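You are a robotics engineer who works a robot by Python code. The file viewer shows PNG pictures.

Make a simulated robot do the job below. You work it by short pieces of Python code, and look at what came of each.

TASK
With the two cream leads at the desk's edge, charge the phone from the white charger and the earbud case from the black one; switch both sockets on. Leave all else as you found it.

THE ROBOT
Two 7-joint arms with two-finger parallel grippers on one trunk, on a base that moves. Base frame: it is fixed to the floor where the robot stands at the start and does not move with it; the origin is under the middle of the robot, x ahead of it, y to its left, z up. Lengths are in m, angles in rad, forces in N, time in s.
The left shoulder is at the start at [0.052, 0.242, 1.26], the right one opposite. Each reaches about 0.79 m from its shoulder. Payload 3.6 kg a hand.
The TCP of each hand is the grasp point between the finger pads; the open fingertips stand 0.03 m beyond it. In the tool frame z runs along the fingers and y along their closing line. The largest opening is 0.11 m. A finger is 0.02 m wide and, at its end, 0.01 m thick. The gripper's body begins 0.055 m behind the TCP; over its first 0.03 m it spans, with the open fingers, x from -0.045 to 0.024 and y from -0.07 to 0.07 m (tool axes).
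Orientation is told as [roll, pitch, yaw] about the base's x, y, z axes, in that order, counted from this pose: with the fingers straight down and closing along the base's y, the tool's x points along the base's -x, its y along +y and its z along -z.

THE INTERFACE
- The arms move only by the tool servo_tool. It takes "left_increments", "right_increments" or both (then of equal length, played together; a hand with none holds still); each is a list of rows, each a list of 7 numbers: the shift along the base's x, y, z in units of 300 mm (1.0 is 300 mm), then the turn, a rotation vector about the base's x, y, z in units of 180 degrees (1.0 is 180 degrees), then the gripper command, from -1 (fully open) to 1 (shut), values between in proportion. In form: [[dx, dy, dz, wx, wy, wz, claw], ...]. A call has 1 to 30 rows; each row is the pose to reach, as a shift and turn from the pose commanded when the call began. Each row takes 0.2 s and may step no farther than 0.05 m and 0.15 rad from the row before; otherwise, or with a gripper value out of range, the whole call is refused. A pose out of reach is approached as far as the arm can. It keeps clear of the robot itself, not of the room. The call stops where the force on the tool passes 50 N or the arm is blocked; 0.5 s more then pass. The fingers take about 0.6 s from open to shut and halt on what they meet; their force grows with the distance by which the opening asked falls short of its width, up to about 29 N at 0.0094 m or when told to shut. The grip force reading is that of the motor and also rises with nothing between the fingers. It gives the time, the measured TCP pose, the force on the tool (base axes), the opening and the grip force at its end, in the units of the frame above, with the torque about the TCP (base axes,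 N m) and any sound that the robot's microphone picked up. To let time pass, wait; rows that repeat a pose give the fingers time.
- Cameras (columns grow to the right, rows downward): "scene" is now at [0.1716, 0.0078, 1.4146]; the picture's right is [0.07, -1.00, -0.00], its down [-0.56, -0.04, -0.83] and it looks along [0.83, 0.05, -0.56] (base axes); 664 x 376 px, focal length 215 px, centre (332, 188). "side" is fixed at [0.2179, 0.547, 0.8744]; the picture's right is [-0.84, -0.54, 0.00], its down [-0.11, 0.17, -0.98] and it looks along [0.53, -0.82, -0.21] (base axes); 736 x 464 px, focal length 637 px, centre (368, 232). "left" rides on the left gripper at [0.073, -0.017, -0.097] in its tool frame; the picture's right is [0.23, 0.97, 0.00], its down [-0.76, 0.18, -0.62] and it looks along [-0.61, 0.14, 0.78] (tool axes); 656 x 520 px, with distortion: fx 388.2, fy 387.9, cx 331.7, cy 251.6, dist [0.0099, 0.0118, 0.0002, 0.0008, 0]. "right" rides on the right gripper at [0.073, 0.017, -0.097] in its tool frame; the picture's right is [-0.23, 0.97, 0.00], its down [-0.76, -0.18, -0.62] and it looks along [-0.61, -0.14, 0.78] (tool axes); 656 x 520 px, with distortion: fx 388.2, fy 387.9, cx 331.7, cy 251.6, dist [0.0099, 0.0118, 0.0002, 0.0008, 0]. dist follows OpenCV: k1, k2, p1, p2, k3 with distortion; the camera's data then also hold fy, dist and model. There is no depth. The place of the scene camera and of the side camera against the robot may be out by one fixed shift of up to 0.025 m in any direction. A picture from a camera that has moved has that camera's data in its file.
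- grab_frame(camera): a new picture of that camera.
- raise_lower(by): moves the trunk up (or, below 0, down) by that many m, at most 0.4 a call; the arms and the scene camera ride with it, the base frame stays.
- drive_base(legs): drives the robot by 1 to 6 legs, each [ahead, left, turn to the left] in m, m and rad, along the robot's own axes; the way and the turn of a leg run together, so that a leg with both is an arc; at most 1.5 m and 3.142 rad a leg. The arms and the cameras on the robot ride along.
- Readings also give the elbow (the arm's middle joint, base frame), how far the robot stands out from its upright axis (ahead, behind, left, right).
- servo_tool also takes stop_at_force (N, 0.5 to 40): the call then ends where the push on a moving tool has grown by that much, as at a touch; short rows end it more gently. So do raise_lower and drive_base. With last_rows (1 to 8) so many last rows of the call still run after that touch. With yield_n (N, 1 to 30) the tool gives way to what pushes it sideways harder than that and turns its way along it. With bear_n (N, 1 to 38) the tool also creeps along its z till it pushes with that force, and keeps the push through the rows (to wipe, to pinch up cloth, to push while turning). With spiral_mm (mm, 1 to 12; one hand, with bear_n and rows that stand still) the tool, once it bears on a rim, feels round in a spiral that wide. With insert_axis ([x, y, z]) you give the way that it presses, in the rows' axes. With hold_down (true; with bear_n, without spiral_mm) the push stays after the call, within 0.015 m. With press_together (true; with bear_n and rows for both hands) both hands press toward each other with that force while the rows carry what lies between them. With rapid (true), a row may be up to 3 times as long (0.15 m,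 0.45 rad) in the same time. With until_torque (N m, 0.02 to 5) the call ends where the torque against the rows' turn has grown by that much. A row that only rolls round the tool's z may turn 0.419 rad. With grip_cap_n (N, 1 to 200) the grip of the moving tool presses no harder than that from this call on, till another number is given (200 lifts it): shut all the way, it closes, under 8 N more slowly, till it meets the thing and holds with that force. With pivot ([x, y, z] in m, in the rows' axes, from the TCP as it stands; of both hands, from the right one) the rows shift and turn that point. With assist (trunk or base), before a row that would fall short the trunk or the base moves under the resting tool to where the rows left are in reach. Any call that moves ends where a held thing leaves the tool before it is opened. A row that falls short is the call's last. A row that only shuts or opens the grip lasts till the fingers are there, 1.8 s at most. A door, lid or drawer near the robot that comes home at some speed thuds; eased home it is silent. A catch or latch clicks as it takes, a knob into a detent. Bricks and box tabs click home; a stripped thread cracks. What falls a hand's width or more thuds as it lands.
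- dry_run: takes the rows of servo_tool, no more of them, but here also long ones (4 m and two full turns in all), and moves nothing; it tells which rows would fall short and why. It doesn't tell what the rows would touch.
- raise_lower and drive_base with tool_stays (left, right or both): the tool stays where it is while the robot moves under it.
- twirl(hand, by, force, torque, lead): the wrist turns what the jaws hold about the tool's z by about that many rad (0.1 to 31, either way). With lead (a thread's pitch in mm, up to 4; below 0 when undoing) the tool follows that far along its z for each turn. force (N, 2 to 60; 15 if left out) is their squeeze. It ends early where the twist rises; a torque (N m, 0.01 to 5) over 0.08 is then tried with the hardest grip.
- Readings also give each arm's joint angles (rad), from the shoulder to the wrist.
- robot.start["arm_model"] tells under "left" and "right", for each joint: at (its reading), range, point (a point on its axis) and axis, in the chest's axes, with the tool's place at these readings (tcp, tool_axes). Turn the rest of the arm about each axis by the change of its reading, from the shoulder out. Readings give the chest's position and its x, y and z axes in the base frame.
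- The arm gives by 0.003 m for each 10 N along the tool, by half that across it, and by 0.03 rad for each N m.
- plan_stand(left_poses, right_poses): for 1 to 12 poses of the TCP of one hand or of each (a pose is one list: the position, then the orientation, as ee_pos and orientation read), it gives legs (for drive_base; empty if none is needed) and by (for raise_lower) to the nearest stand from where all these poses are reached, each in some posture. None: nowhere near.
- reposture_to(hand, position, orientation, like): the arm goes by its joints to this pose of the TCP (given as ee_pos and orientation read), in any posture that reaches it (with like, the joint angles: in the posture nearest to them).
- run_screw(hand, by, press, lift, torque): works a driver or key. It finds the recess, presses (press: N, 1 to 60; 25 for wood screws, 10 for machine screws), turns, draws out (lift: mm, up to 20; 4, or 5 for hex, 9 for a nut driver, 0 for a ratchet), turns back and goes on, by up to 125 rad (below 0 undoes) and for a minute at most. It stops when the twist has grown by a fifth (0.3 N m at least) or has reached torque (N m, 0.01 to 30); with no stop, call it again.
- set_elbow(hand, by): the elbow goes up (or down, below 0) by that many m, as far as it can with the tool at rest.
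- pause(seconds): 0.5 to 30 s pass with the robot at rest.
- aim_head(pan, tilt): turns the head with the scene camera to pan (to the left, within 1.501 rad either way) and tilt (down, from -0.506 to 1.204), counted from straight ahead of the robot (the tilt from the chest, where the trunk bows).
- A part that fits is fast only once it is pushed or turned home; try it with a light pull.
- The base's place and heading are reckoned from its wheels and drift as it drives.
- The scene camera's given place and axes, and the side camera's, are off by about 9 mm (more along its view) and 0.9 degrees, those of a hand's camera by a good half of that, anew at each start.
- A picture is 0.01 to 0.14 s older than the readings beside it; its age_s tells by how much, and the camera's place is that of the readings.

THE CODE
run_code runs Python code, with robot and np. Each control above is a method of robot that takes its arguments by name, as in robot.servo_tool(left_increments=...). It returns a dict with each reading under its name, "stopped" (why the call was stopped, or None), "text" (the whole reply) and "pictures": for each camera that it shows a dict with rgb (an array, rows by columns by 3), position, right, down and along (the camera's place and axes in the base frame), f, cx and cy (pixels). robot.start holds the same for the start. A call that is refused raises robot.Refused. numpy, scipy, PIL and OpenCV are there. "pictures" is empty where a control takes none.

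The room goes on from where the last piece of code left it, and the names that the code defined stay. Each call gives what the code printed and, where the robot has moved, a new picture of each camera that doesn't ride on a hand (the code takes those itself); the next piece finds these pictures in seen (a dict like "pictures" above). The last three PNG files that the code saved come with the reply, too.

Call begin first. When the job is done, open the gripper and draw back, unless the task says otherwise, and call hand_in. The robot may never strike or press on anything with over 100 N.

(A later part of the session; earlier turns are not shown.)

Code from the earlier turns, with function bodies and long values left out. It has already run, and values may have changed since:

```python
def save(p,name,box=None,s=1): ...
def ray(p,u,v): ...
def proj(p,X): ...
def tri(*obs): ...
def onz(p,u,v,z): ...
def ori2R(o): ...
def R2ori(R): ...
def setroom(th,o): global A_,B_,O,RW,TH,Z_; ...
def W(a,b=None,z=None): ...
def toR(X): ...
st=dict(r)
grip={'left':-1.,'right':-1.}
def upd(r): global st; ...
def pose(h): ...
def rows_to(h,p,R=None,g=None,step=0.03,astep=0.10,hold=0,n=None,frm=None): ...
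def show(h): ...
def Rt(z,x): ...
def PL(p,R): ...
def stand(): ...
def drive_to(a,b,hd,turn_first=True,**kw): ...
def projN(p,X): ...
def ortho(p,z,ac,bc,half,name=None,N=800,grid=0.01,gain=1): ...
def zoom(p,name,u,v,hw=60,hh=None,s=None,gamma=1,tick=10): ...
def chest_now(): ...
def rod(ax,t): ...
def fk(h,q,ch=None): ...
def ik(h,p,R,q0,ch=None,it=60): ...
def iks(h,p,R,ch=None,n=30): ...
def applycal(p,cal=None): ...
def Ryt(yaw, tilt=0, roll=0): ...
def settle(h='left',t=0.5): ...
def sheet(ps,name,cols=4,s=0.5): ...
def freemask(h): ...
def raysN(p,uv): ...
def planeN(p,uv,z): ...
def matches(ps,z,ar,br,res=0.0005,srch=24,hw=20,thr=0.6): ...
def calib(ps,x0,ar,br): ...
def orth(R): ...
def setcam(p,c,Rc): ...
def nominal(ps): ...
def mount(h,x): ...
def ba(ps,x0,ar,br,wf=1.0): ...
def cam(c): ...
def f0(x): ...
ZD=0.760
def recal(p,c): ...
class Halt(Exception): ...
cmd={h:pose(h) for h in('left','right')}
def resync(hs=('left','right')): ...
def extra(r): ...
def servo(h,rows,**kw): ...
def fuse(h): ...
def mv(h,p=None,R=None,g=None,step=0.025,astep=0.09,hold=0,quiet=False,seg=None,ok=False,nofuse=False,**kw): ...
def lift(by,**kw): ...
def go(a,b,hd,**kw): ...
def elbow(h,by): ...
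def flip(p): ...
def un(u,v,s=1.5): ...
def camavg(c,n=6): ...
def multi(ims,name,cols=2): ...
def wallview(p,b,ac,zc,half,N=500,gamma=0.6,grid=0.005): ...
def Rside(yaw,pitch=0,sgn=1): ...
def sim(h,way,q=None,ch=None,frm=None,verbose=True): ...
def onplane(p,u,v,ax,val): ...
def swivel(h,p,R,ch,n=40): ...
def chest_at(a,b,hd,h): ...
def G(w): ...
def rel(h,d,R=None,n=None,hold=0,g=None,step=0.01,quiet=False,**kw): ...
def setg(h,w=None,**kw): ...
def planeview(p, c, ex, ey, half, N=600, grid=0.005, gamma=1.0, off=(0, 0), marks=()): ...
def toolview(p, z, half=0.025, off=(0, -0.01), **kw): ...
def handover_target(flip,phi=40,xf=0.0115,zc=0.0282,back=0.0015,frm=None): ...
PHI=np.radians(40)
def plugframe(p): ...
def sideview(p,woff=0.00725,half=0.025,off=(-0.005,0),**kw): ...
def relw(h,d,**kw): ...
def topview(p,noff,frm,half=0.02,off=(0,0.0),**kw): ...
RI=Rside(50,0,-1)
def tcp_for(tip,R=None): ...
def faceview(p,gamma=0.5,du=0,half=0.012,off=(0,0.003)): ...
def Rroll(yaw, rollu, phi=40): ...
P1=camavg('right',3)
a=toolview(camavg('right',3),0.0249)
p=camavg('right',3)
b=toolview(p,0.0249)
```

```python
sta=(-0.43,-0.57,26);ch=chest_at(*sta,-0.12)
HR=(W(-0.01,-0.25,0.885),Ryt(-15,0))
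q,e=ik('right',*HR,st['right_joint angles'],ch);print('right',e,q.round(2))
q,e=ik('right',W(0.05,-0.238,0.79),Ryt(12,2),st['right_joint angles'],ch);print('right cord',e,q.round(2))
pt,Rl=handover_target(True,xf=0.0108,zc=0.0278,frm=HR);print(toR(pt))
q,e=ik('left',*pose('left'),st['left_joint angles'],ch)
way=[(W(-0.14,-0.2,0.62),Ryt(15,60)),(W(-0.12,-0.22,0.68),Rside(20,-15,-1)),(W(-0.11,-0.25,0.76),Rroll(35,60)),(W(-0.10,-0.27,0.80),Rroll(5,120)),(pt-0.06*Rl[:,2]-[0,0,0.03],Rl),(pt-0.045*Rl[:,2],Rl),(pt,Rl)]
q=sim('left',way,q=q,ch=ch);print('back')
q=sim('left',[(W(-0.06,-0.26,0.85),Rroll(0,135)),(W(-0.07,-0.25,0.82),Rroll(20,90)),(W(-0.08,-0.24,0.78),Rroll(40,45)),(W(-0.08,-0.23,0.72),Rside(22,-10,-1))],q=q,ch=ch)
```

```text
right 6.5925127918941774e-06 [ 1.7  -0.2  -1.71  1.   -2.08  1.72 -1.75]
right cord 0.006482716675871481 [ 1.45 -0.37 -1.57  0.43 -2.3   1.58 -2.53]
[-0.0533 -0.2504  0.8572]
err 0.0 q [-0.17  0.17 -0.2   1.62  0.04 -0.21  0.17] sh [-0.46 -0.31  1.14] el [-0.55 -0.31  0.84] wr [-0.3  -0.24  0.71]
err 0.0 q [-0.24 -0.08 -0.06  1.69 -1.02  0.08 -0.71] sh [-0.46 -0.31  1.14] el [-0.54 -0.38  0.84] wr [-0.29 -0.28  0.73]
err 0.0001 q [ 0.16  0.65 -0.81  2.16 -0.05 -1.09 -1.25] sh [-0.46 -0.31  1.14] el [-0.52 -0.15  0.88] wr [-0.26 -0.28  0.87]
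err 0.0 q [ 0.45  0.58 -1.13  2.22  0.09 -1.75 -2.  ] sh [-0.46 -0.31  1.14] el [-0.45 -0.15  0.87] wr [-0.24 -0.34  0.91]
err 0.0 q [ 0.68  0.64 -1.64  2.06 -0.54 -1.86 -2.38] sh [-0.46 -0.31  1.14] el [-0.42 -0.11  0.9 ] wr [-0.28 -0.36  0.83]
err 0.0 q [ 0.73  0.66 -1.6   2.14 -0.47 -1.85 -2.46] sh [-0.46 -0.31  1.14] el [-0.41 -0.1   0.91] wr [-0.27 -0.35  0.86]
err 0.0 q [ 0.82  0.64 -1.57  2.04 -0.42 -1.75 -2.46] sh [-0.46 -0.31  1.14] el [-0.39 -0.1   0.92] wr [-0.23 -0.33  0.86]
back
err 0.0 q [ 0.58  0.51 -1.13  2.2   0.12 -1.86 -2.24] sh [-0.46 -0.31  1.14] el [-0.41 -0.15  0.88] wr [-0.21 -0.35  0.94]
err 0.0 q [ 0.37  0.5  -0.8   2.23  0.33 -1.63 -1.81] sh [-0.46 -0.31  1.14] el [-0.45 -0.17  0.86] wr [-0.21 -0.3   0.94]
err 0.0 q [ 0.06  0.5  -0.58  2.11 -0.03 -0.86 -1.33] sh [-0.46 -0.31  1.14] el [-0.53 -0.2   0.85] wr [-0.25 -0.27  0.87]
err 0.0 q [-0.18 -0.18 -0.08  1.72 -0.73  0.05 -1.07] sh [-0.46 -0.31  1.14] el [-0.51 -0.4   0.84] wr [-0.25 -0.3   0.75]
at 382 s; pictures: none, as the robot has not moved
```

```python
HR=(W(0.02,-0.26,0.89),Ryt(-20,0))
mv('right',*HR,step=0.012)
go(-0.43,-0.575,24,turn_first=False,tool_stays='both')
mv('right',*HR,step=0.012)
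pt,Rl=handover_target(True,xf=0.0108,zc=0.0278);print(toR(pt))
way=[(W(-0.12,-0.2,0.60),Ryt(15,55)),(W(-0.10,-0.22,0.66),Rside(20,-30,-1)),(W(-0.09,-0.26,0.74),Rroll(30,60)),(W(-0.09,-0.28,0.78),Rroll(0,120)),(pt-0.085*Rl[:,2]-[0,0,0.04],Rl),(pt-0.045*Rl[:,2],Rl),(pt,Rl)]
q=sim('left',way)
```

```text
right room [ 0.0193 -0.261   0.8903] z [-0.0027  0.0042 -1.    ] x [-0.939   0.3438  0.004 ] F [-0.721  -0.4584  0.1   ] w 0.011 gf 28.8 elbow [ 0.15 -0.52  1.12]
None (array([-0.4326, -0.5721]), np.float64(24.008335566380342)) [0.595, 0.296, 0.342, 0.306]
left room [-0.1701 -0.2095  0.5191] z [ 0.4081  0.1123 -0.906 ] x [-0.8758 -0.2321 -0.4232] F [ 0.1597 -0.1204 -0.2   ] w 0.0283 gf 0.1 elbow [-0.5  -0.29  0.82]
right room [ 0.0162 -0.261   0.8899] z [-0.0005  0.0044 -1.    ] x [-0.939   0.3438  0.002 ] F [-0.1609 -0.3796 -0.1   ] w 0.011 gf 29.1 elbow [-0.02 -0.55  1.12]
right room [ 0.0206 -0.2597  0.8904] z [-0.0005  0.0044 -1.    ] x [-0.9397  0.3419  0.002 ] F [-0.6018 -0.7986 -0.3   ] w 0.011 gf 28.8 elbow [-0.02 -0.54  1.11]
[-0.0229 -0.2564  0.8624]
err 0.0 q [-0.11  0.16 -0.18  1.57  0.09 -0.33  0.19] sh [-0.45 -0.32  1.13] el [-0.53 -0.3   0.83] wr [-0.27 -0.24  0.71]
err 0.0 q [-0.05  0.35 -0.49  1.76 -0.5  -0.63 -0.41] sh [-0.45 -0.32  1.13] el [-0.53 -0.25  0.84] wr [-0.25 -0.28  0.76]
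err 0.0 q [ 0.29  0.72 -0.94  2.09 -0.06 -1.02 -1.16] sh [-0.45 -0.32  1.13] el [-0.49 -0.13  0.89] wr [-0.25 -0.28  0.85]
err 0.0 q [ 0.55  0.65 -1.25  2.19  0.09 -1.67 -1.93] sh [-0.45 -0.32  1.13] el [-0.43 -0.12  0.89] wr [-0.24 -0.34  0.89]
err 0.0 q [ 0.75  0.69 -1.72  2.08 -0.54 -1.84 -2.35] sh [-0.45 -0.32  1.13] el [-0.4  -0.1   0.91] wr [-0.28 -0.35  0.82]
err 0.0001 q [ 0.86  0.7  -1.66  2.14 -0.42 -1.78 -2.44] sh [-0.45 -0.32  1.13] el [-0.38 -0.09  0.93] wr [-0.24 -0.34  0.86]
err 0.0 q [ 0.94  0.67 -1.63  2.03 -0.37 -1.68 -2.44] sh [-0.45 -0.32  1.13] el [-0.36 -0.09  0.94] wr [-0.2  -0.32  0.86]
at 390 s; pictures: scene, side
```

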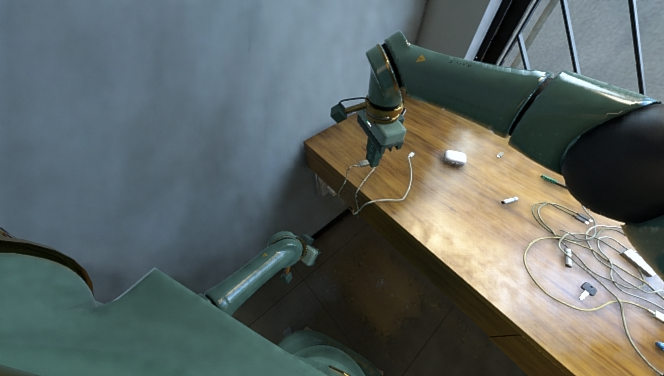

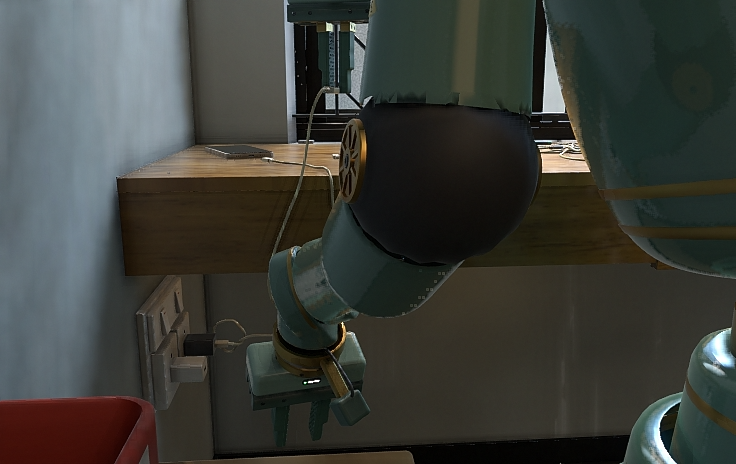

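```python
def chk(pull=True):
    eb=toR(st['left_elbow'])
    if eb[1]>-0.125 and pull: elbow('left',-0.03)
    if eb[0]<-0.55 and eb[1]>-0.34 and eb[2]<0.92: raise Halt('shelf')
way=[(W(-0.12,-0.2,0.60),Ryt(15,50)),(W(-0.11,-0.23,0.66),Rside(18,-35,-1)),(W(-0.105,-0.27,0.73),Rroll(30,60)),(W(-0.105,-0.29,0.77),Rroll(0,120)),(pt-0.09*Rl[:,2]-[0,0,0.03],Rl),(pt-0.07*Rl[:,2],Rl)]
grip['left']=G(0.036)
for p,R in way:
    mv('left',p,R,step=0.02);print(st['left_joint angles']);chk()
save(cam('left'),'a.png');save(cam('right'),'b.png')
```

```text
left room [-0.1196 -0.1995  0.5978] z [ 0.7387  0.1963 -0.6448] x [-0.6223 -0.1689 -0.7643] F [ 0.1794 -0.2604  0.2   ] w 0.0367 gf 0.0 elbow [-0.52 -0.3   0.83]
[-0.089, 0.164, -0.187, 1.6, 0.159, -0.483, 0.213]
left room [-0.11   -0.2307  0.6601] z [ 0.7799  0.2525 -0.5727] x [-0.3087  0.9512 -0.001 ] F [0.  0.  1.2] w 0.0367 gf 0.0 elbow [-0.53 -0.23  0.85]
[-0.017, 0.447, -0.583, 1.833, -0.319, -0.763, -0.401]
left room [-0.105  -0.2695  0.7304] z [ 0.824   0.0994 -0.5578] x [0.3711 0.6493 0.6639] F [ 0.3993 -0.3009 -0.6   ] w 0.0367 gf 0.0 elbow [-0.5  -0.13  0.89]
[0.26, 0.735, -0.981, 2.096, -0.133, -1.019, -1.11]
left room [-0.1051 -0.289   0.7694] z [ 0.7634  0.3216 -0.5602] x [ 0.646  -0.3807  0.6616] F [ 0.0799 -0.0602  0.2   ] w 0.0367 gf 0.2 elbow [-0.44 -0.13  0.88]
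[0.494, 0.646, -1.264, 2.196, 0.03, -1.677, -1.918]
left room [-0.1071 -0.288   0.8332] z [0.94   0.3412 0.0022] x [ 0.3412 -0.94   -0.004 ] F [ 0.5    -0.0011 -0.8   ] w 0.0367 gf 0.1 elbow [-0.4  -0.1   0.92]
[0.738, 0.703, -1.71, 2.126, -0.538, -1.85, -2.375]
left room [-0.107  -0.2885  0.8337] z [0.939  0.344  0.0012] x [ 0.344  -0.9389 -0.003 ] F [ 0.4224  1.059  -0.2   ] w 0.0367 gf 0.1 elbow [-0.45 -0.12  0.89]
left room [-0.0865 -0.2819  0.8618] z [0.9396 0.3422 0.0022] x [ 0.3422 -0.9396 -0.005 ] F [-0.5382  0.7812  0.2   ] w 0.0367 gf 0.0 elbow [-0.44 -0.12  0.89]
[0.518, 0.7, -1.351, 2.194, -0.658, -1.559, -2.681]
left room [-0.0882 -0.2816  0.8623] z [0.9396 0.3422 0.0002] x [ 0.3422 -0.9396 -0.005 ] F [-0.3588  0.5208  0.1   ] w 0.0367 gf 0.1 elbow [-0.49 -0.17  0.86]
at 416 s; pictures: scene, side, a.png, b.png
```

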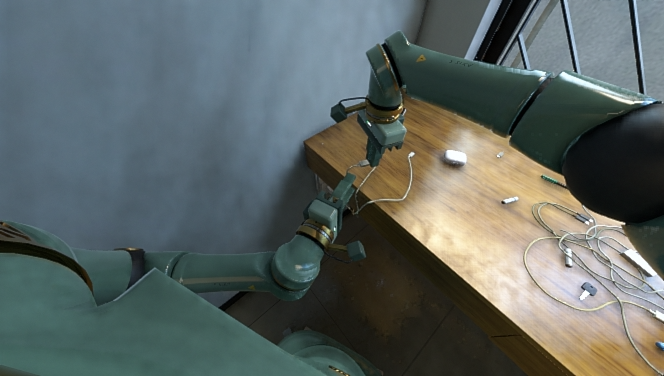

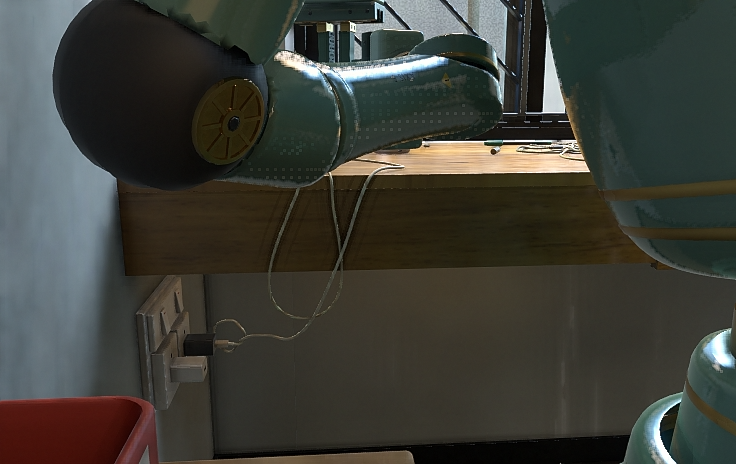

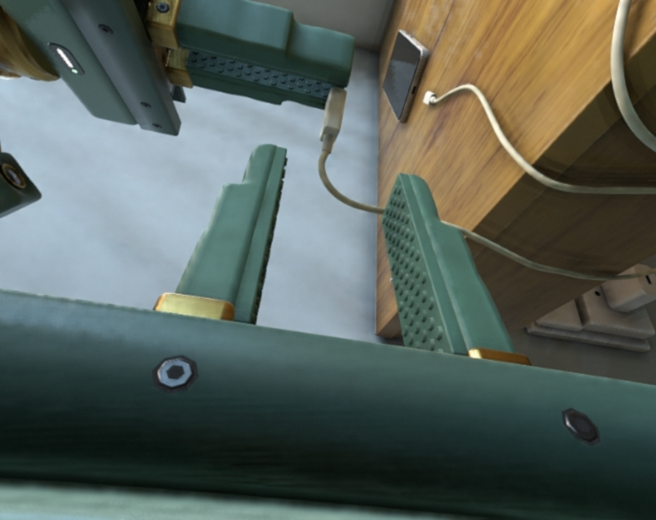

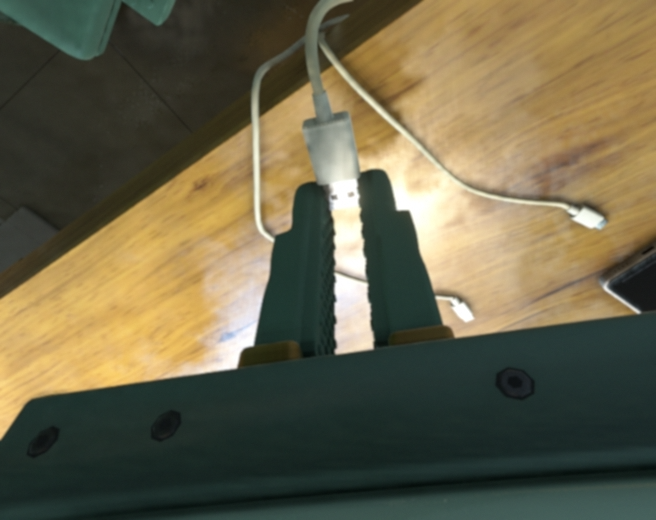

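```python
print(st['left_joint angles'])
print(robot.dry_run(left_increments=rows_to('left',pt,Rl,n=5,frm=cmd['left']))['text'])
mv('left',pt-0.035*Rl[:,2],Rl,step=0.012)
mv('left',pt-0.006*Rl[:,2],Rl,hold=2,step=0.008,stop_at_force=4);settle();print(st['left_joint angles'])
pl=camavg('left',3);prr=camavg('right',3)
multi([sideview(pl,0.00725-0.006*np.sin(PHI),gamma=0.7),toolview(prr,0.025,off=(0,-0.02))],'a.png')
```

```text
[0.215, 0.6, -1.011, 2.194, -0.848, -1.241, -2.918]
every row is in reach
left room [-0.0561 -0.2685  0.8625] z [0.9396 0.3422 0.0022] x [ 0.3422 -0.9396 -0.005 ] F [ 0.4398 -0.081   1.3   ] w 0.0367 gf 0.1 elbow [-0.46 -0.15  0.86]
left room [-0.0292 -0.2576  0.8624] z [0.9396 0.3422 0.0022] x [ 0.3422 -0.9396 -0.005 ] F [-0.4398  0.081  -0.1   ] w 0.0367 gf 0.1 elbow [-0.43 -0.14  0.87]
[0.468, 0.599, -1.093, 2.053, -0.684, -1.269, -2.848]
at 419 s; pictures: scene, side, a.png
```

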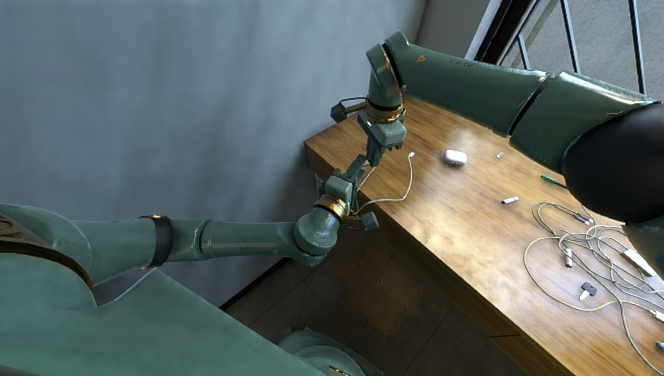

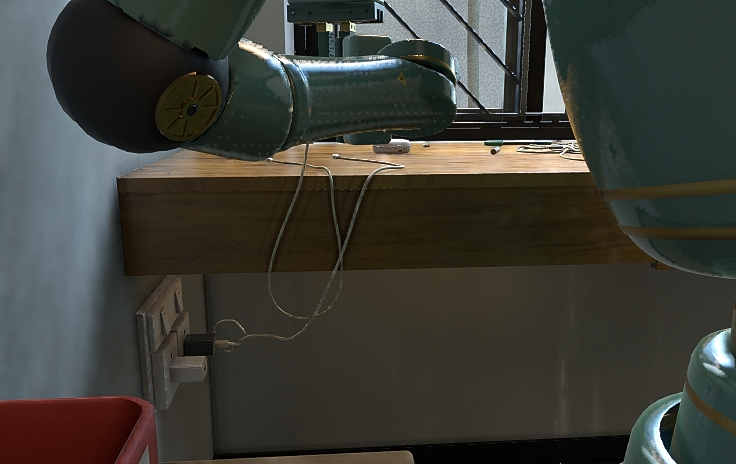

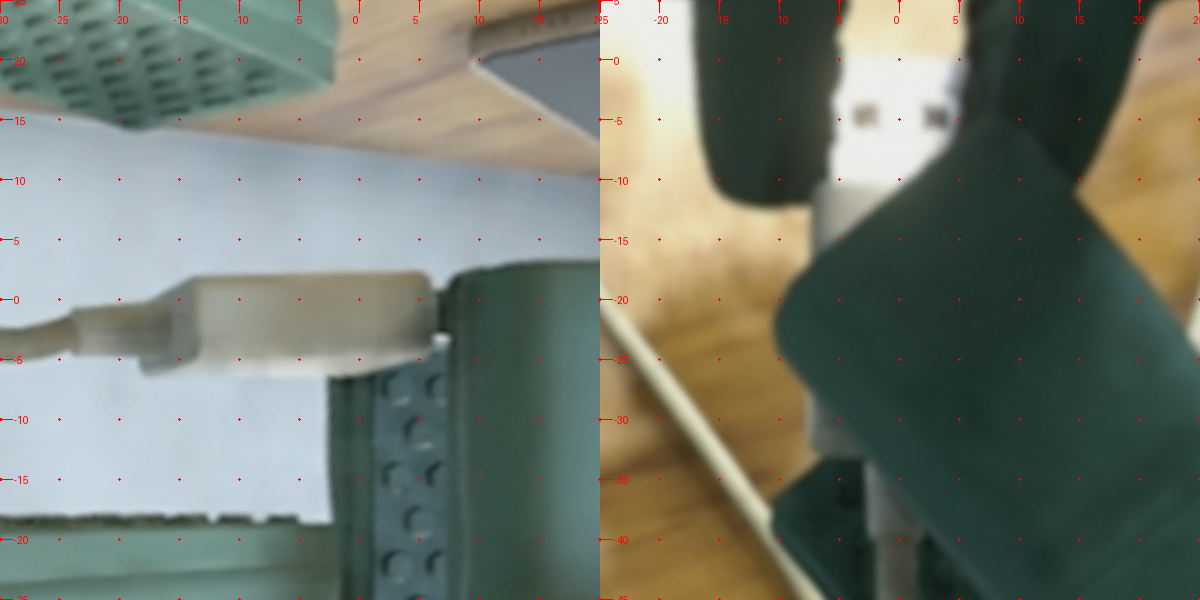

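```python
relw('left',0.006*Rl[:,2]-0.0012*Rl[:,1],n=3,hold=2)
setg('left',0.016);setg('left');show('right')
assert 0.005<st['left_width']<0.008
setg('right',0.05);p1=camavg('right',4)
Kl,ul,wl,nl=plugframe(cmd['left'])
mv('right',cmd['right'][0]+0.035*ul+[0,0,0.012],Ryt(-20,0),step=0.012,g=G(0.06),hold=2);settle()
p2=camavg('right',4);pl=camavg('left',4)
multi([topview(p1,-0.00225,cmd['left'],gamma=0.8,grid=0.002),topview(p2,-0.00225,cmd['left'],gamma=0.8,grid=0.002),sideview(pl,0.00575,half=0.02,off=(0,0),gamma=0.7,grid=0.002)],'a.png')
```

```text
left room [-0.0233 -0.2556  0.8637] z [0.9396 0.3422 0.0022] x [ 0.3422 -0.9396 -0.005 ] F [ 0.1192 -0.3403  0.7   ] w 0.0367 gf 0.0 elbow [-0.43 -0.14  0.87]
left room [-0.0233 -0.2557  0.8636] z [0.9396 0.3422 0.0002] x [ 0.3422 -0.9396 -0.005 ] F [-0.3796  0.1609 -0.6   ] w 0.0154 gf 0.1 elbow [-0.43 -0.14  0.87]
left room [-0.0232 -0.2558  0.8635] z [0.9396 0.3422 0.0002] x [ 0.3422 -0.9396 -0.005 ] F [0.1423 1.0197 0.2   ] w 0.0065 gf 29.6 elbow [-0.43 -0.14  0.87]
right room [ 0.0207 -0.2598  0.8903] z [ 0.0032  0.0031 -1.    ] x [-0.9397  0.3419 -0.002 ] F [-0.6204 -0.1586 -0.4   ] w 0.011 gf 29.3 elbow [-0.02 -0.55  1.12]
right room [ 0.0211 -0.2594  0.8908] z [ 0.0032  0.0031 -1.    ] x [-0.9397  0.3419 -0.002 ] F [-0.1204 -0.1597 -1.2   ] w 0.05 gf 0.0 elbow [-0.02 -0.55  1.11]
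right room [ 0.0528 -0.2708  0.9011] z [ 0.0032  0.0031 -1.    ] x [-0.9397  0.3419 -0.002 ] F [-0.4618 -0.779  -0.6   ] w 0.0599 gf 0.1 elbow [-0.01 -0.55  1.12]
at 425 s; pictures: scene, side, a.png
```

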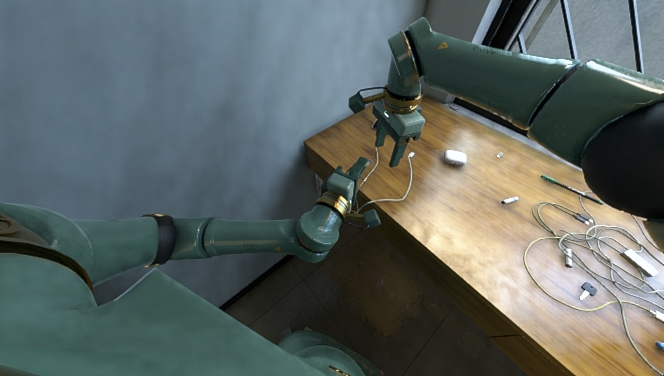

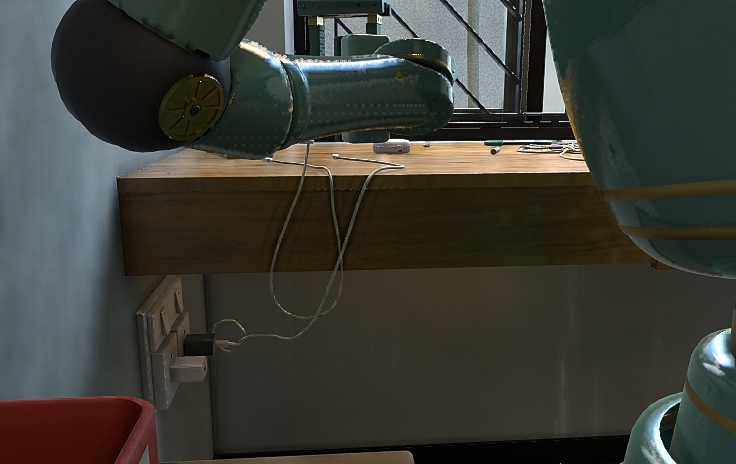

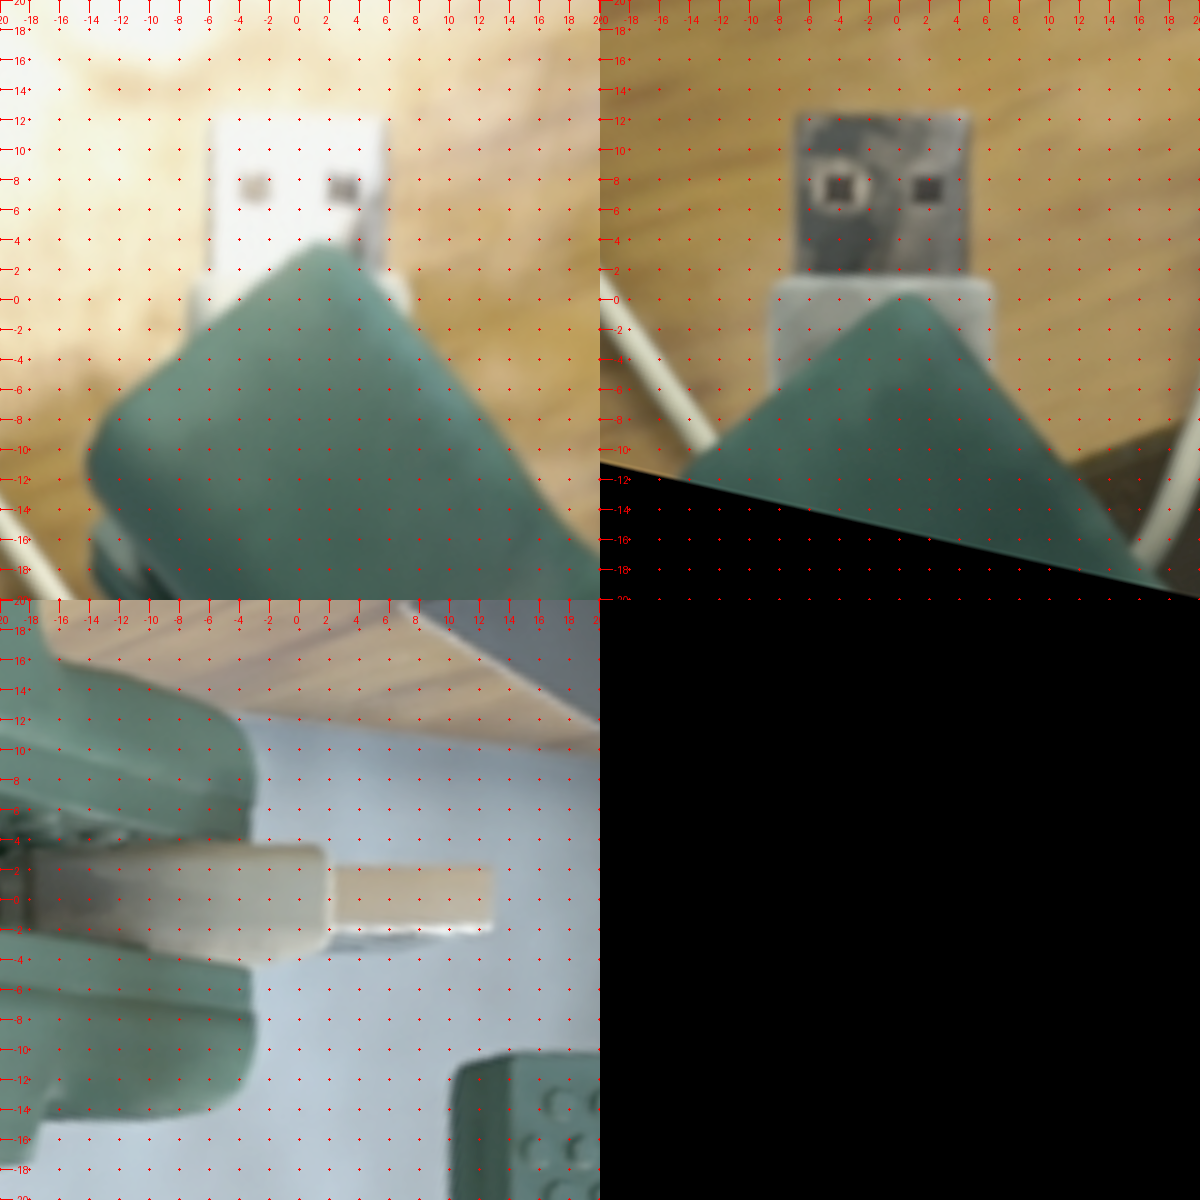

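```python
TIP=np.array([0.0135,-0.0013,0.0001])
mv('right',W(0.12,-0.36,0.92),Ryt(-10,10),step=0.015)
for p,R in [(W(-0.04,-0.25,0.86),Rroll(-5,140)),(W(-0.05,-0.23,0.85),Rroll(15,90)),(W(-0.06,-0.21,0.82),Rroll(35,45)),(W(-0.07,-0.19,0.77),Rside(15,-20,-1))]:
    mv('left',p,R,step=0.012);print(st['left_joint angles']);chk()
save(cam('left'),'a.png');save(cam('scene'),'b.png',(240,80,500,300),3.5)
```

```text
right room [ 0.1219 -0.3602  0.9217] z [ 0.1744 -0.0366 -0.984 ] x [-0.9693  0.1694 -0.178 ] F [0.3611 0.4792 0.    ] w 0.0599 gf 0.1 elbow [ 0.04 -0.63  1.16]
left room [-0.0399 -0.2502  0.86  ] z [ 0.8083  0.42   -0.4126] x [ 0.586  -0.6415  0.4951] F [-0.5995  0.2014 -0.2   ] w 0.0065 gf 29.3 elbow [-0.43 -0.18  0.85]
[0.386, 0.438, -0.831, 2.217, -0.03, -1.602, -2.669]
left room [-0.0506 -0.2301  0.8502] z [ 0.739   0.1975 -0.6441] x [0.622  0.1671 0.765 ] F [-0.7801 -0.0382 -0.3   ] w 0.0065 gf 28.9 elbow [-0.44 -0.24  0.83]
[0.236, 0.257, -0.384, 2.267, 0.482, -1.634, -2.313]
left room [-0.0607 -0.2097  0.8191] z [ 0.8868  0.0678 -0.4572] x [0.2146 0.8158 0.5371] F [0.0011 0.5    0.6   ] w 0.0065 gf 29.2 elbow [-0.5  -0.28  0.83]
[-0.005, 0.18, -0.122, 2.187, 0.581, -1.014, -2.103]
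left room [-0.0709 -0.1909  0.7721] z [ 0.9051  0.2477 -0.3455] x [-0.2646  0.9643 -0.002 ] F [-0.1597  0.1204 -0.2   ] w 0.0065 gf 29.0 elbow [-0.5  -0.37  0.83]
[-0.119, -0.075, 0.014, 2.023, 0.469, -0.606, -1.819]
at 440 s; pictures: scene, side, a.png, b.png
```

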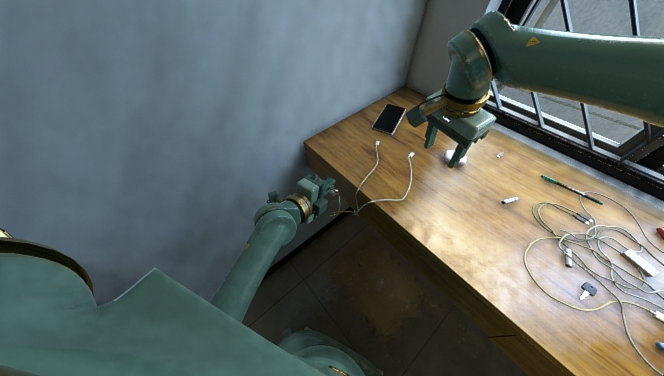

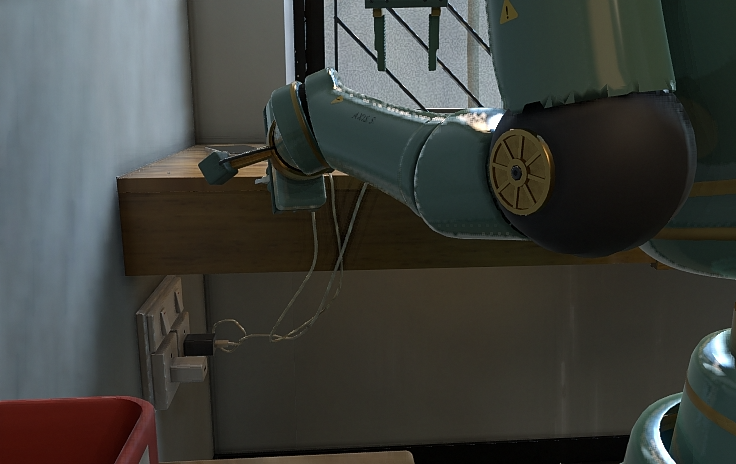

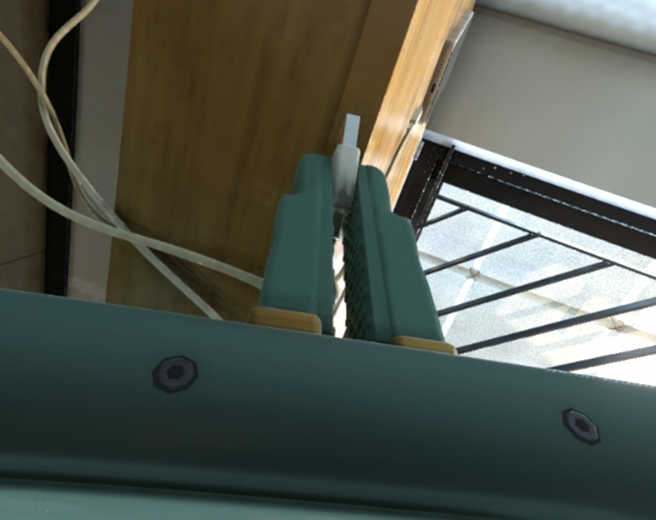

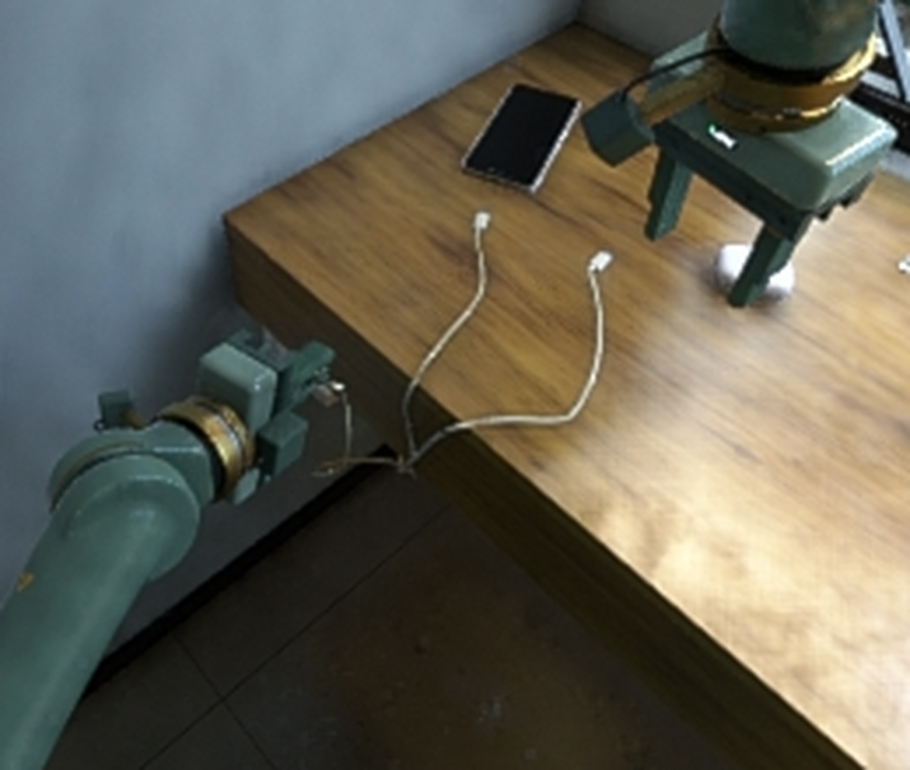

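```python
lift(-0.07,tool_stays='right')
mv('right',W(0.09,-0.27,0.86),Ryt(12,10),g=G(0.03))
mv('right',W(0.07,-0.235,0.815),Ryt(14,3),hold=1);settle()
p=camavg('right',2);print(st['right_joint angles'])
ortho(p,ZD+0.002,0.07,-0.235,0.07,'a.png',N=700,grid=0.01)
```

```text
left room [-0.0689 -0.1893  0.7016] z [ 0.9058  0.2479 -0.3436] x [-0.2637  0.9646  0.001 ] F [ 0.4005  0.1991 -0.9   ] w 0.0065 gf 29.3 elbow [-0.53 -0.27  0.77]
right room [ 0.1202 -0.3612  0.9223] z [ 0.1734 -0.0364 -0.9842] x [-0.9695  0.1694 -0.1771] F [-0.3206 -0.2593 -0.3   ] w 0.0599 gf 0.0 elbow [ 0.06 -0.64  1.12]
chest [-0.3405 -0.5341  1.0662] [-0.18, 0.583]
right room [ 0.0886 -0.2691  0.86  ] z [ 0.1682  0.0318 -0.9852] x [-0.9636 -0.2054 -0.1712] F [ 0.5    -0.0011  0.8   ] w 0.0299 gf 0.1 elbow [ 0.03 -0.56  1.08]
right room [ 0.0709 -0.2339  0.814 ] z [ 0.0488  0.0151 -0.9987] x [-0.9698 -0.2384 -0.051 ] F [-0.0185  0.64   -0.8   ] w 0.0299 gf 0.0 elbow [-0.02 -0.51  1.04]
[1.805, -0.335, -1.778, 0.637, -1.995, 1.674, -2.492]
at 445 s; pictures: scene, side, a.png
```

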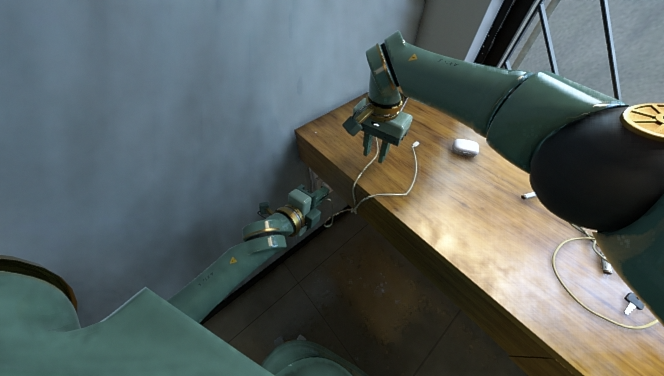

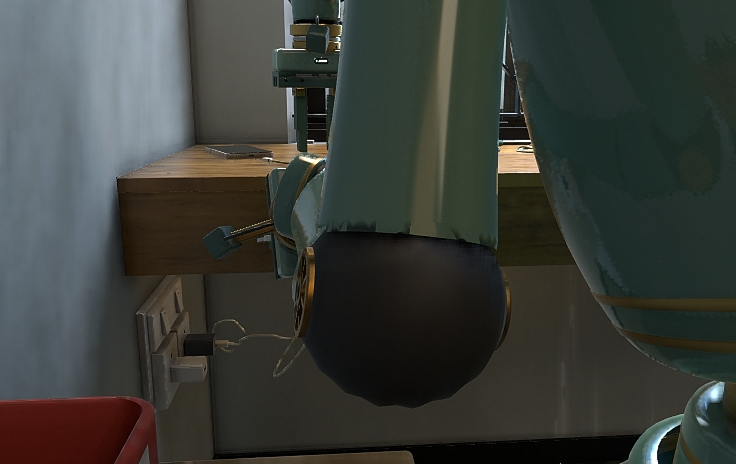

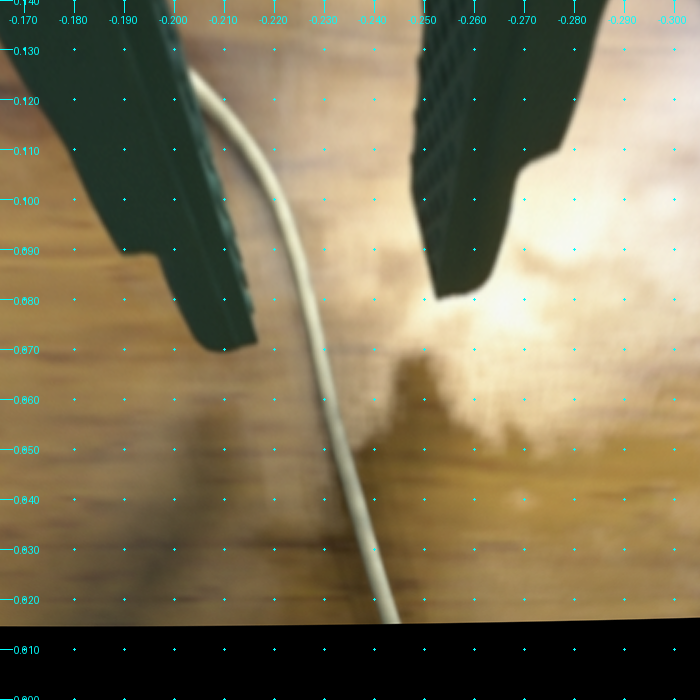

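```python
mv('right',W(0.045,-0.235,0.797),Ryt(15,2),g=G(0.025),hold=2,step=0.012)
r=rel('right',[0,0,-0.011],n=11,stop_at_force=3)
rel('right',[0,0,0.0003],hold=1)
setg('right');assert 0.0015<st['right_width']<0.004
mv('right',W(0.045,-0.235,0.80),Ryt(15,4),step=0.005)
mv('left',W(-0.07,-0.19,0.62),Rside(18,-12,-1),step=0.015);chk()
lift(-0.085,tool_stays='right');chk()
lift(-0.085,tool_stays='right');chk()
save(cam('left'),'a.png');print(st['left_joint angles'])
```

```text
right room [ 0.0482 -0.2368  0.7972] z [ 0.0316  0.0095 -0.9995] x [-0.9651 -0.2599 -0.033 ] F [-0.4989  0.5011  0.6   ] w 0.025 gf 0.1 elbow [-0.01 -0.52  1.04]
  >> stopped in row 9 (right hand): the force on the tool changed by as much as was asked; the commanded pose now lies on the row's line, as far along as the tool got
right room [ 0.0459 -0.2347  0.7913] z [ 0.0316  0.0095 -0.9995] x [-0.9651 -0.2599 -0.033 ] F [ 0.1181 -0.8403 -0.5   ] w 0.025 gf 0.0 elbow [-0.02 -0.52  1.03]
right room [ 0.0459 -0.2347  0.7913] z [ 0.0316  0.0095 -0.9995] x [-0.9651 -0.2599 -0.033 ] F [-0.4803 -0.1389  0.3   ] w 0.025 gf 0.1 elbow [-0.02 -0.52  1.03]
right room [ 0.0464 -0.2345  0.7909] z [ 0.0321  0.0076 -0.9995] x [-0.9651 -0.2599 -0.033 ] F [ 0.419 -0.441 -0.6  ] w 0.0016 gf 28.7 elbow [-0.01 -0.52  1.03]
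right room [ 0.0447 -0.2346  0.7995] z [ 0.0702  0.0199 -0.9973] x [-0.9633 -0.2583 -0.0729] F [-0.0208 -0.36    0.1   ] w 0.0016 gf 28.6 elbow [-0.01 -0.52  1.04]
left room [-0.0705 -0.189   0.6179] z [ 0.9304  0.2988 -0.2122] x [-0.3049  0.9524  0.004 ] F [-0.3808 -0.3391  0.6   ] w 0.0065 gf 28.9 elbow [-0.51 -0.34  0.76]
left room [-0.0722 -0.1918  0.5343] z [ 0.93    0.2986 -0.2141] x [-0.3049  0.9524  0.004 ] F [-0.0787  0.5602  0.2   ] w 0.0065 gf 29.5 elbow [-0.5  -0.35  0.69]
right room [ 0.0441 -0.2344  0.8014] z [ 0.0706  0.0182 -0.9973] x [-0.9623 -0.2622 -0.0729] F [ 0.2998 -0.1007  0.    ] w 0.0016 gf 28.8 elbow [ 0.05 -0.53  1.01]
chest [-0.3057 -0.517   0.9824] [-0.095, 0.668]
left room [-0.0695 -0.1909  0.4496] z [ 0.93    0.2986 -0.2141] x [-0.3049  0.9524  0.004 ] F [ 0.559  -0.4213  0.5   ] w 0.0065 gf 28.6 elbow [-0.49 -0.35  0.62]
right room [ 0.0443 -0.2345  0.8013] z [ 0.0706  0.0182 -0.9973] x [-0.9623 -0.2622 -0.0729] F [ 0.6018  0.7986 -0.7   ] w 0.0016 gf 29.4 elbow [ 0.08 -0.52  0.97]
chest [-0.2674 -0.4994  0.898 ] [-0.01, 0.753]
[-0.091, -0.054, -0.014, 1.829, -0.764, 0.204, -0.998]
at 457 s; pictures: scene, side, a.png
```

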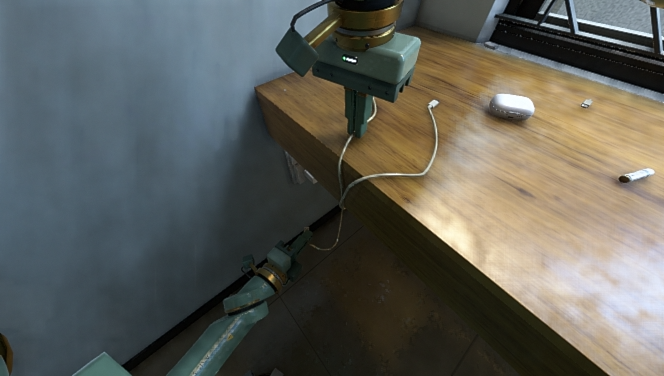

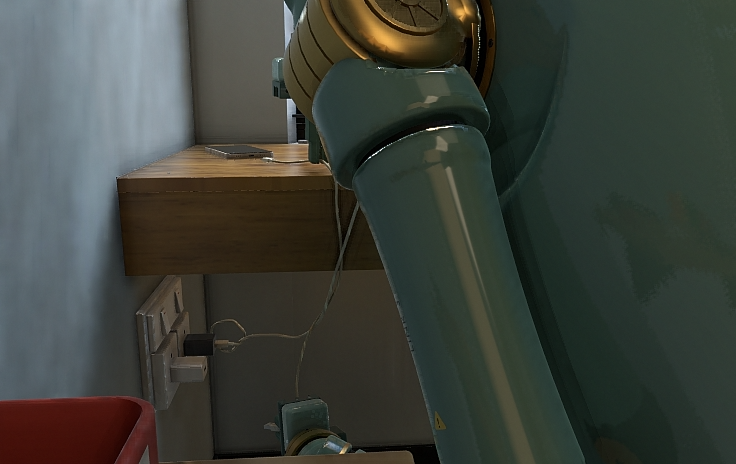

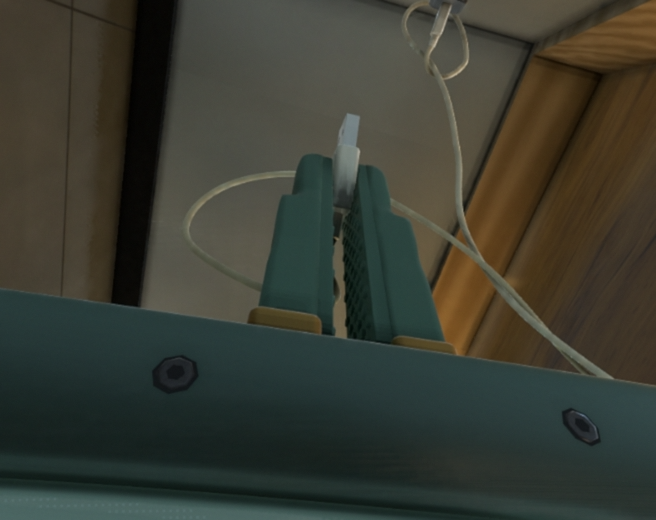

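```python
sim('left',[(W(-0.03,-0.155,0.44),Rside(42,0,-1)),(W(0.03,-0.145,0.44),Rside(48,0,-1)),(tcp_for(W(0.082,-0.056,0.47)),RI)])
mv('left',W(-0.03,-0.155,0.44),Rside(42,0,-1),step=0.012,astep=0.05,hold=2);settle();B1=camavg('left',3);print(st['left_joint angles'])
mv('left',W(0.03,-0.145,0.44),Rside(48,0,-1),step=0.012,hold=2);settle();B2=camavg('left',3)
mv('left',W(0.068,-0.135,0.445),RI,step=0.012,hold=2);settle();B4=camavg('left',4)
mv('left',W(0.068,-0.128,0.478),RI,step=0.012,hold=2);settle();B5=camavg('left',4)
save(B5,'a.png');print(st['left_joint angles'])
Pw=W(0.084,-0.0665,0.4695)
multi([zoom(p,None,*proj(p,Pw),25,s=10,gamma=0.7,tick=5) for p in (B1,B2,B4,B5)],'b.png')
```

```text
err 0.0001 q [ 0.16 -0.37  0.17  1.48 -0.14  0.62 -2.02] sh [-0.35 -0.27  0.89] el [-0.38 -0.4   0.6 ] wr [-0.17 -0.28  0.44]
err 0.0 q [ 0.36 -0.37  0.13  1.29  0.18  0.71 -2.41] sh [-0.35 -0.27  0.89] el [-0.32 -0.38  0.6 ] wr [-0.1  -0.29  0.44]
err 0.0001 q [ 0.5  -0.37  0.2   1.29  0.31  0.58 -2.49] sh [-0.35 -0.27  0.89] el [-0.29 -0.36  0.6 ] wr [-0.05 -0.24  0.47]
left room [-0.0319 -0.1548  0.4391] z [0.7426 0.6697 0.0042] x [-0.6697  0.7426 -0.007 ] F [ 0.1609  0.3796 -0.6   ] w 0.0065 gf 29.0 elbow [-0.41 -0.34  0.59]
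[0.152, -0.091, -0.157, 1.491, 0.55, 0.754, -2.55]
left room [ 0.0292 -0.1467  0.4397] z [0.6705 0.7419 0.0042] x [-0.7418  0.6706 -0.006 ] F [ 0.6215  0.6586 -0.3   ] w 0.0065 gf 29.1 elbow [-0.35 -0.33  0.58]
left room [ 0.0678 -0.1352  0.4457] z [0.6396 0.7687 0.0022] x [-0.7687  0.6396  0.002 ] F [0.3622 0.9792 0.8   ] w 0.0065 gf 29.1 elbow [-0.3  -0.33  0.58]
left room [ 0.0688 -0.1275  0.4763] z [0.6396 0.7687 0.0022] x [-0.7687  0.6396  0.002 ] F [0.1609 0.3796 0.5   ] w 0.0065 gf 28.7 elbow [-0.32 -0.32  0.58]
[0.454, -0.173, -0.175, 1.353, 0.85, 0.826, -2.955]
at 470 s; pictures: scene, side, a.png, b.png
```

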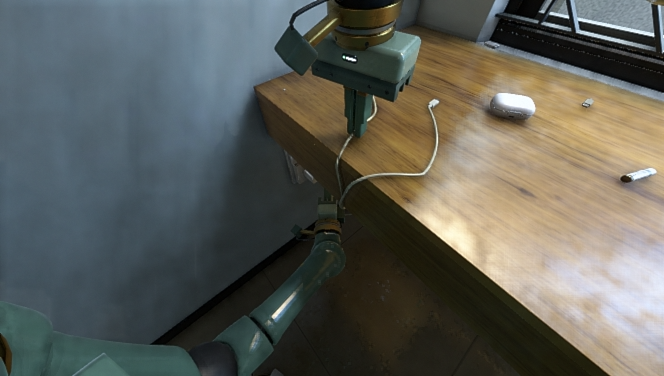

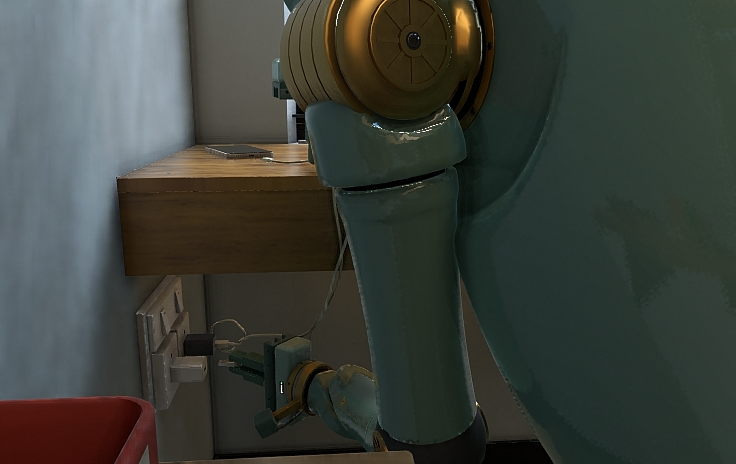

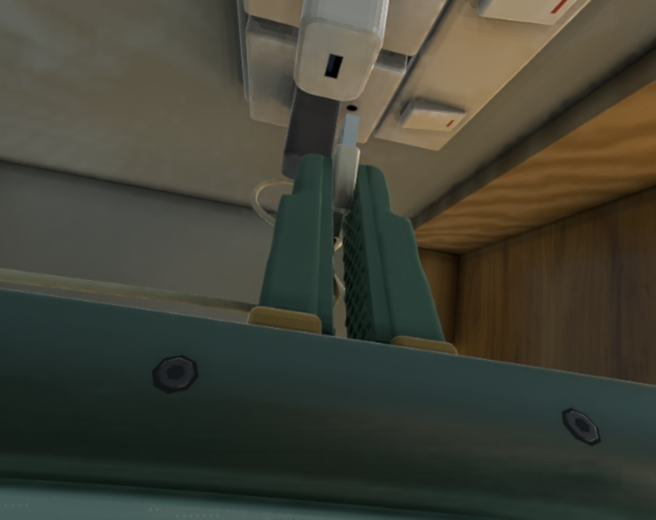

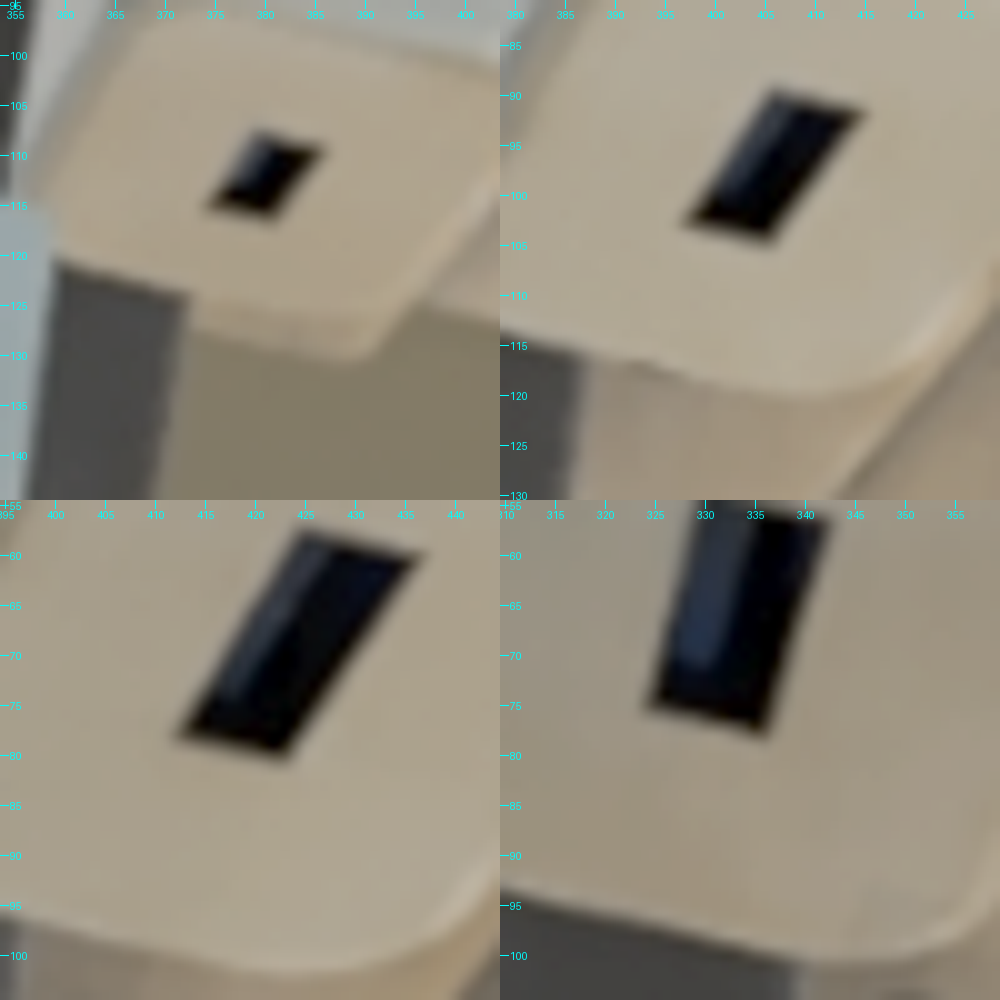

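```python
X,e=tri((B1,380,112.1),(B2,405.8,97.2),(B4,424.2,68.9),(B5,333.1,66));print(toR(X),e)
Pw=X
print(robot.dry_run(left_increments=rows_to('left',tcp_for(Pw+0.014*B_),RI,n=6,frm=cmd['left']))['text'])
mv('left',tcp_for(Pw-0.008*B_-[0,0,0.0065]),RI,step=0.005,hold=2);print(st['left_joint angles'])
r=rel('left',[0,0.014,0],n=20,stop_at_force=2.5)
r=settle(t=1.0);show('left');B7=camavg('left',5);print(st['left_joint angles'])
K,u,w,n=plugframe(B7);T=K+TIP@np.array([u,w,n]);print('tip',toR(T))
multi([faceview(B7,gamma=0.8),zoom(B7,None,357,120,30,s=10,gamma=0.8,tick=5)],'a.png')
```

```text
[ 0.0797 -0.0646  0.4685] [0.0007, 0.0004, 0.0008, 0.0007]
every row is in reach
left room [ 0.0662 -0.1149  0.4622] z [0.6404 0.7681 0.0022] x [-0.7681  0.6404  0.002 ] F [-0.0011 -0.5    -0.1   ] w 0.0065 gf 29.0 elbow [-0.31 -0.31  0.58]
[0.485, -0.136, -0.18, 1.272, 0.829, 0.857, -2.889]
  >> stopped in row 13 (left hand): the force on the tool changed by as much as was asked; the commanded pose now lies on the row's line, as far along as the tool got
left room [ 0.0664 -0.1069  0.4617] z [0.6404 0.7681 0.0012] x [-0.7681  0.6404  0.001 ] F [ 0.9561 -1.7222 -0.5   ] w 0.0065 gf 28.7 elbow [-0.32 -0.31  0.58]
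left room [ 0.0664 -0.107   0.4618] z [0.6404 0.7681 0.0012] x [-0.7681  0.6404  0.001 ] F [ 0.5568 -1.4213 -0.1   ] w 0.0065 gf 29.0 elbow [-0.32 -0.31  0.58]
[0.489, -0.124, -0.168, 1.278, 0.841, 0.838, -2.882]
tip [ 0.0787 -0.064   0.4615]
at 476 s; pictures: scene, side, a.png
```

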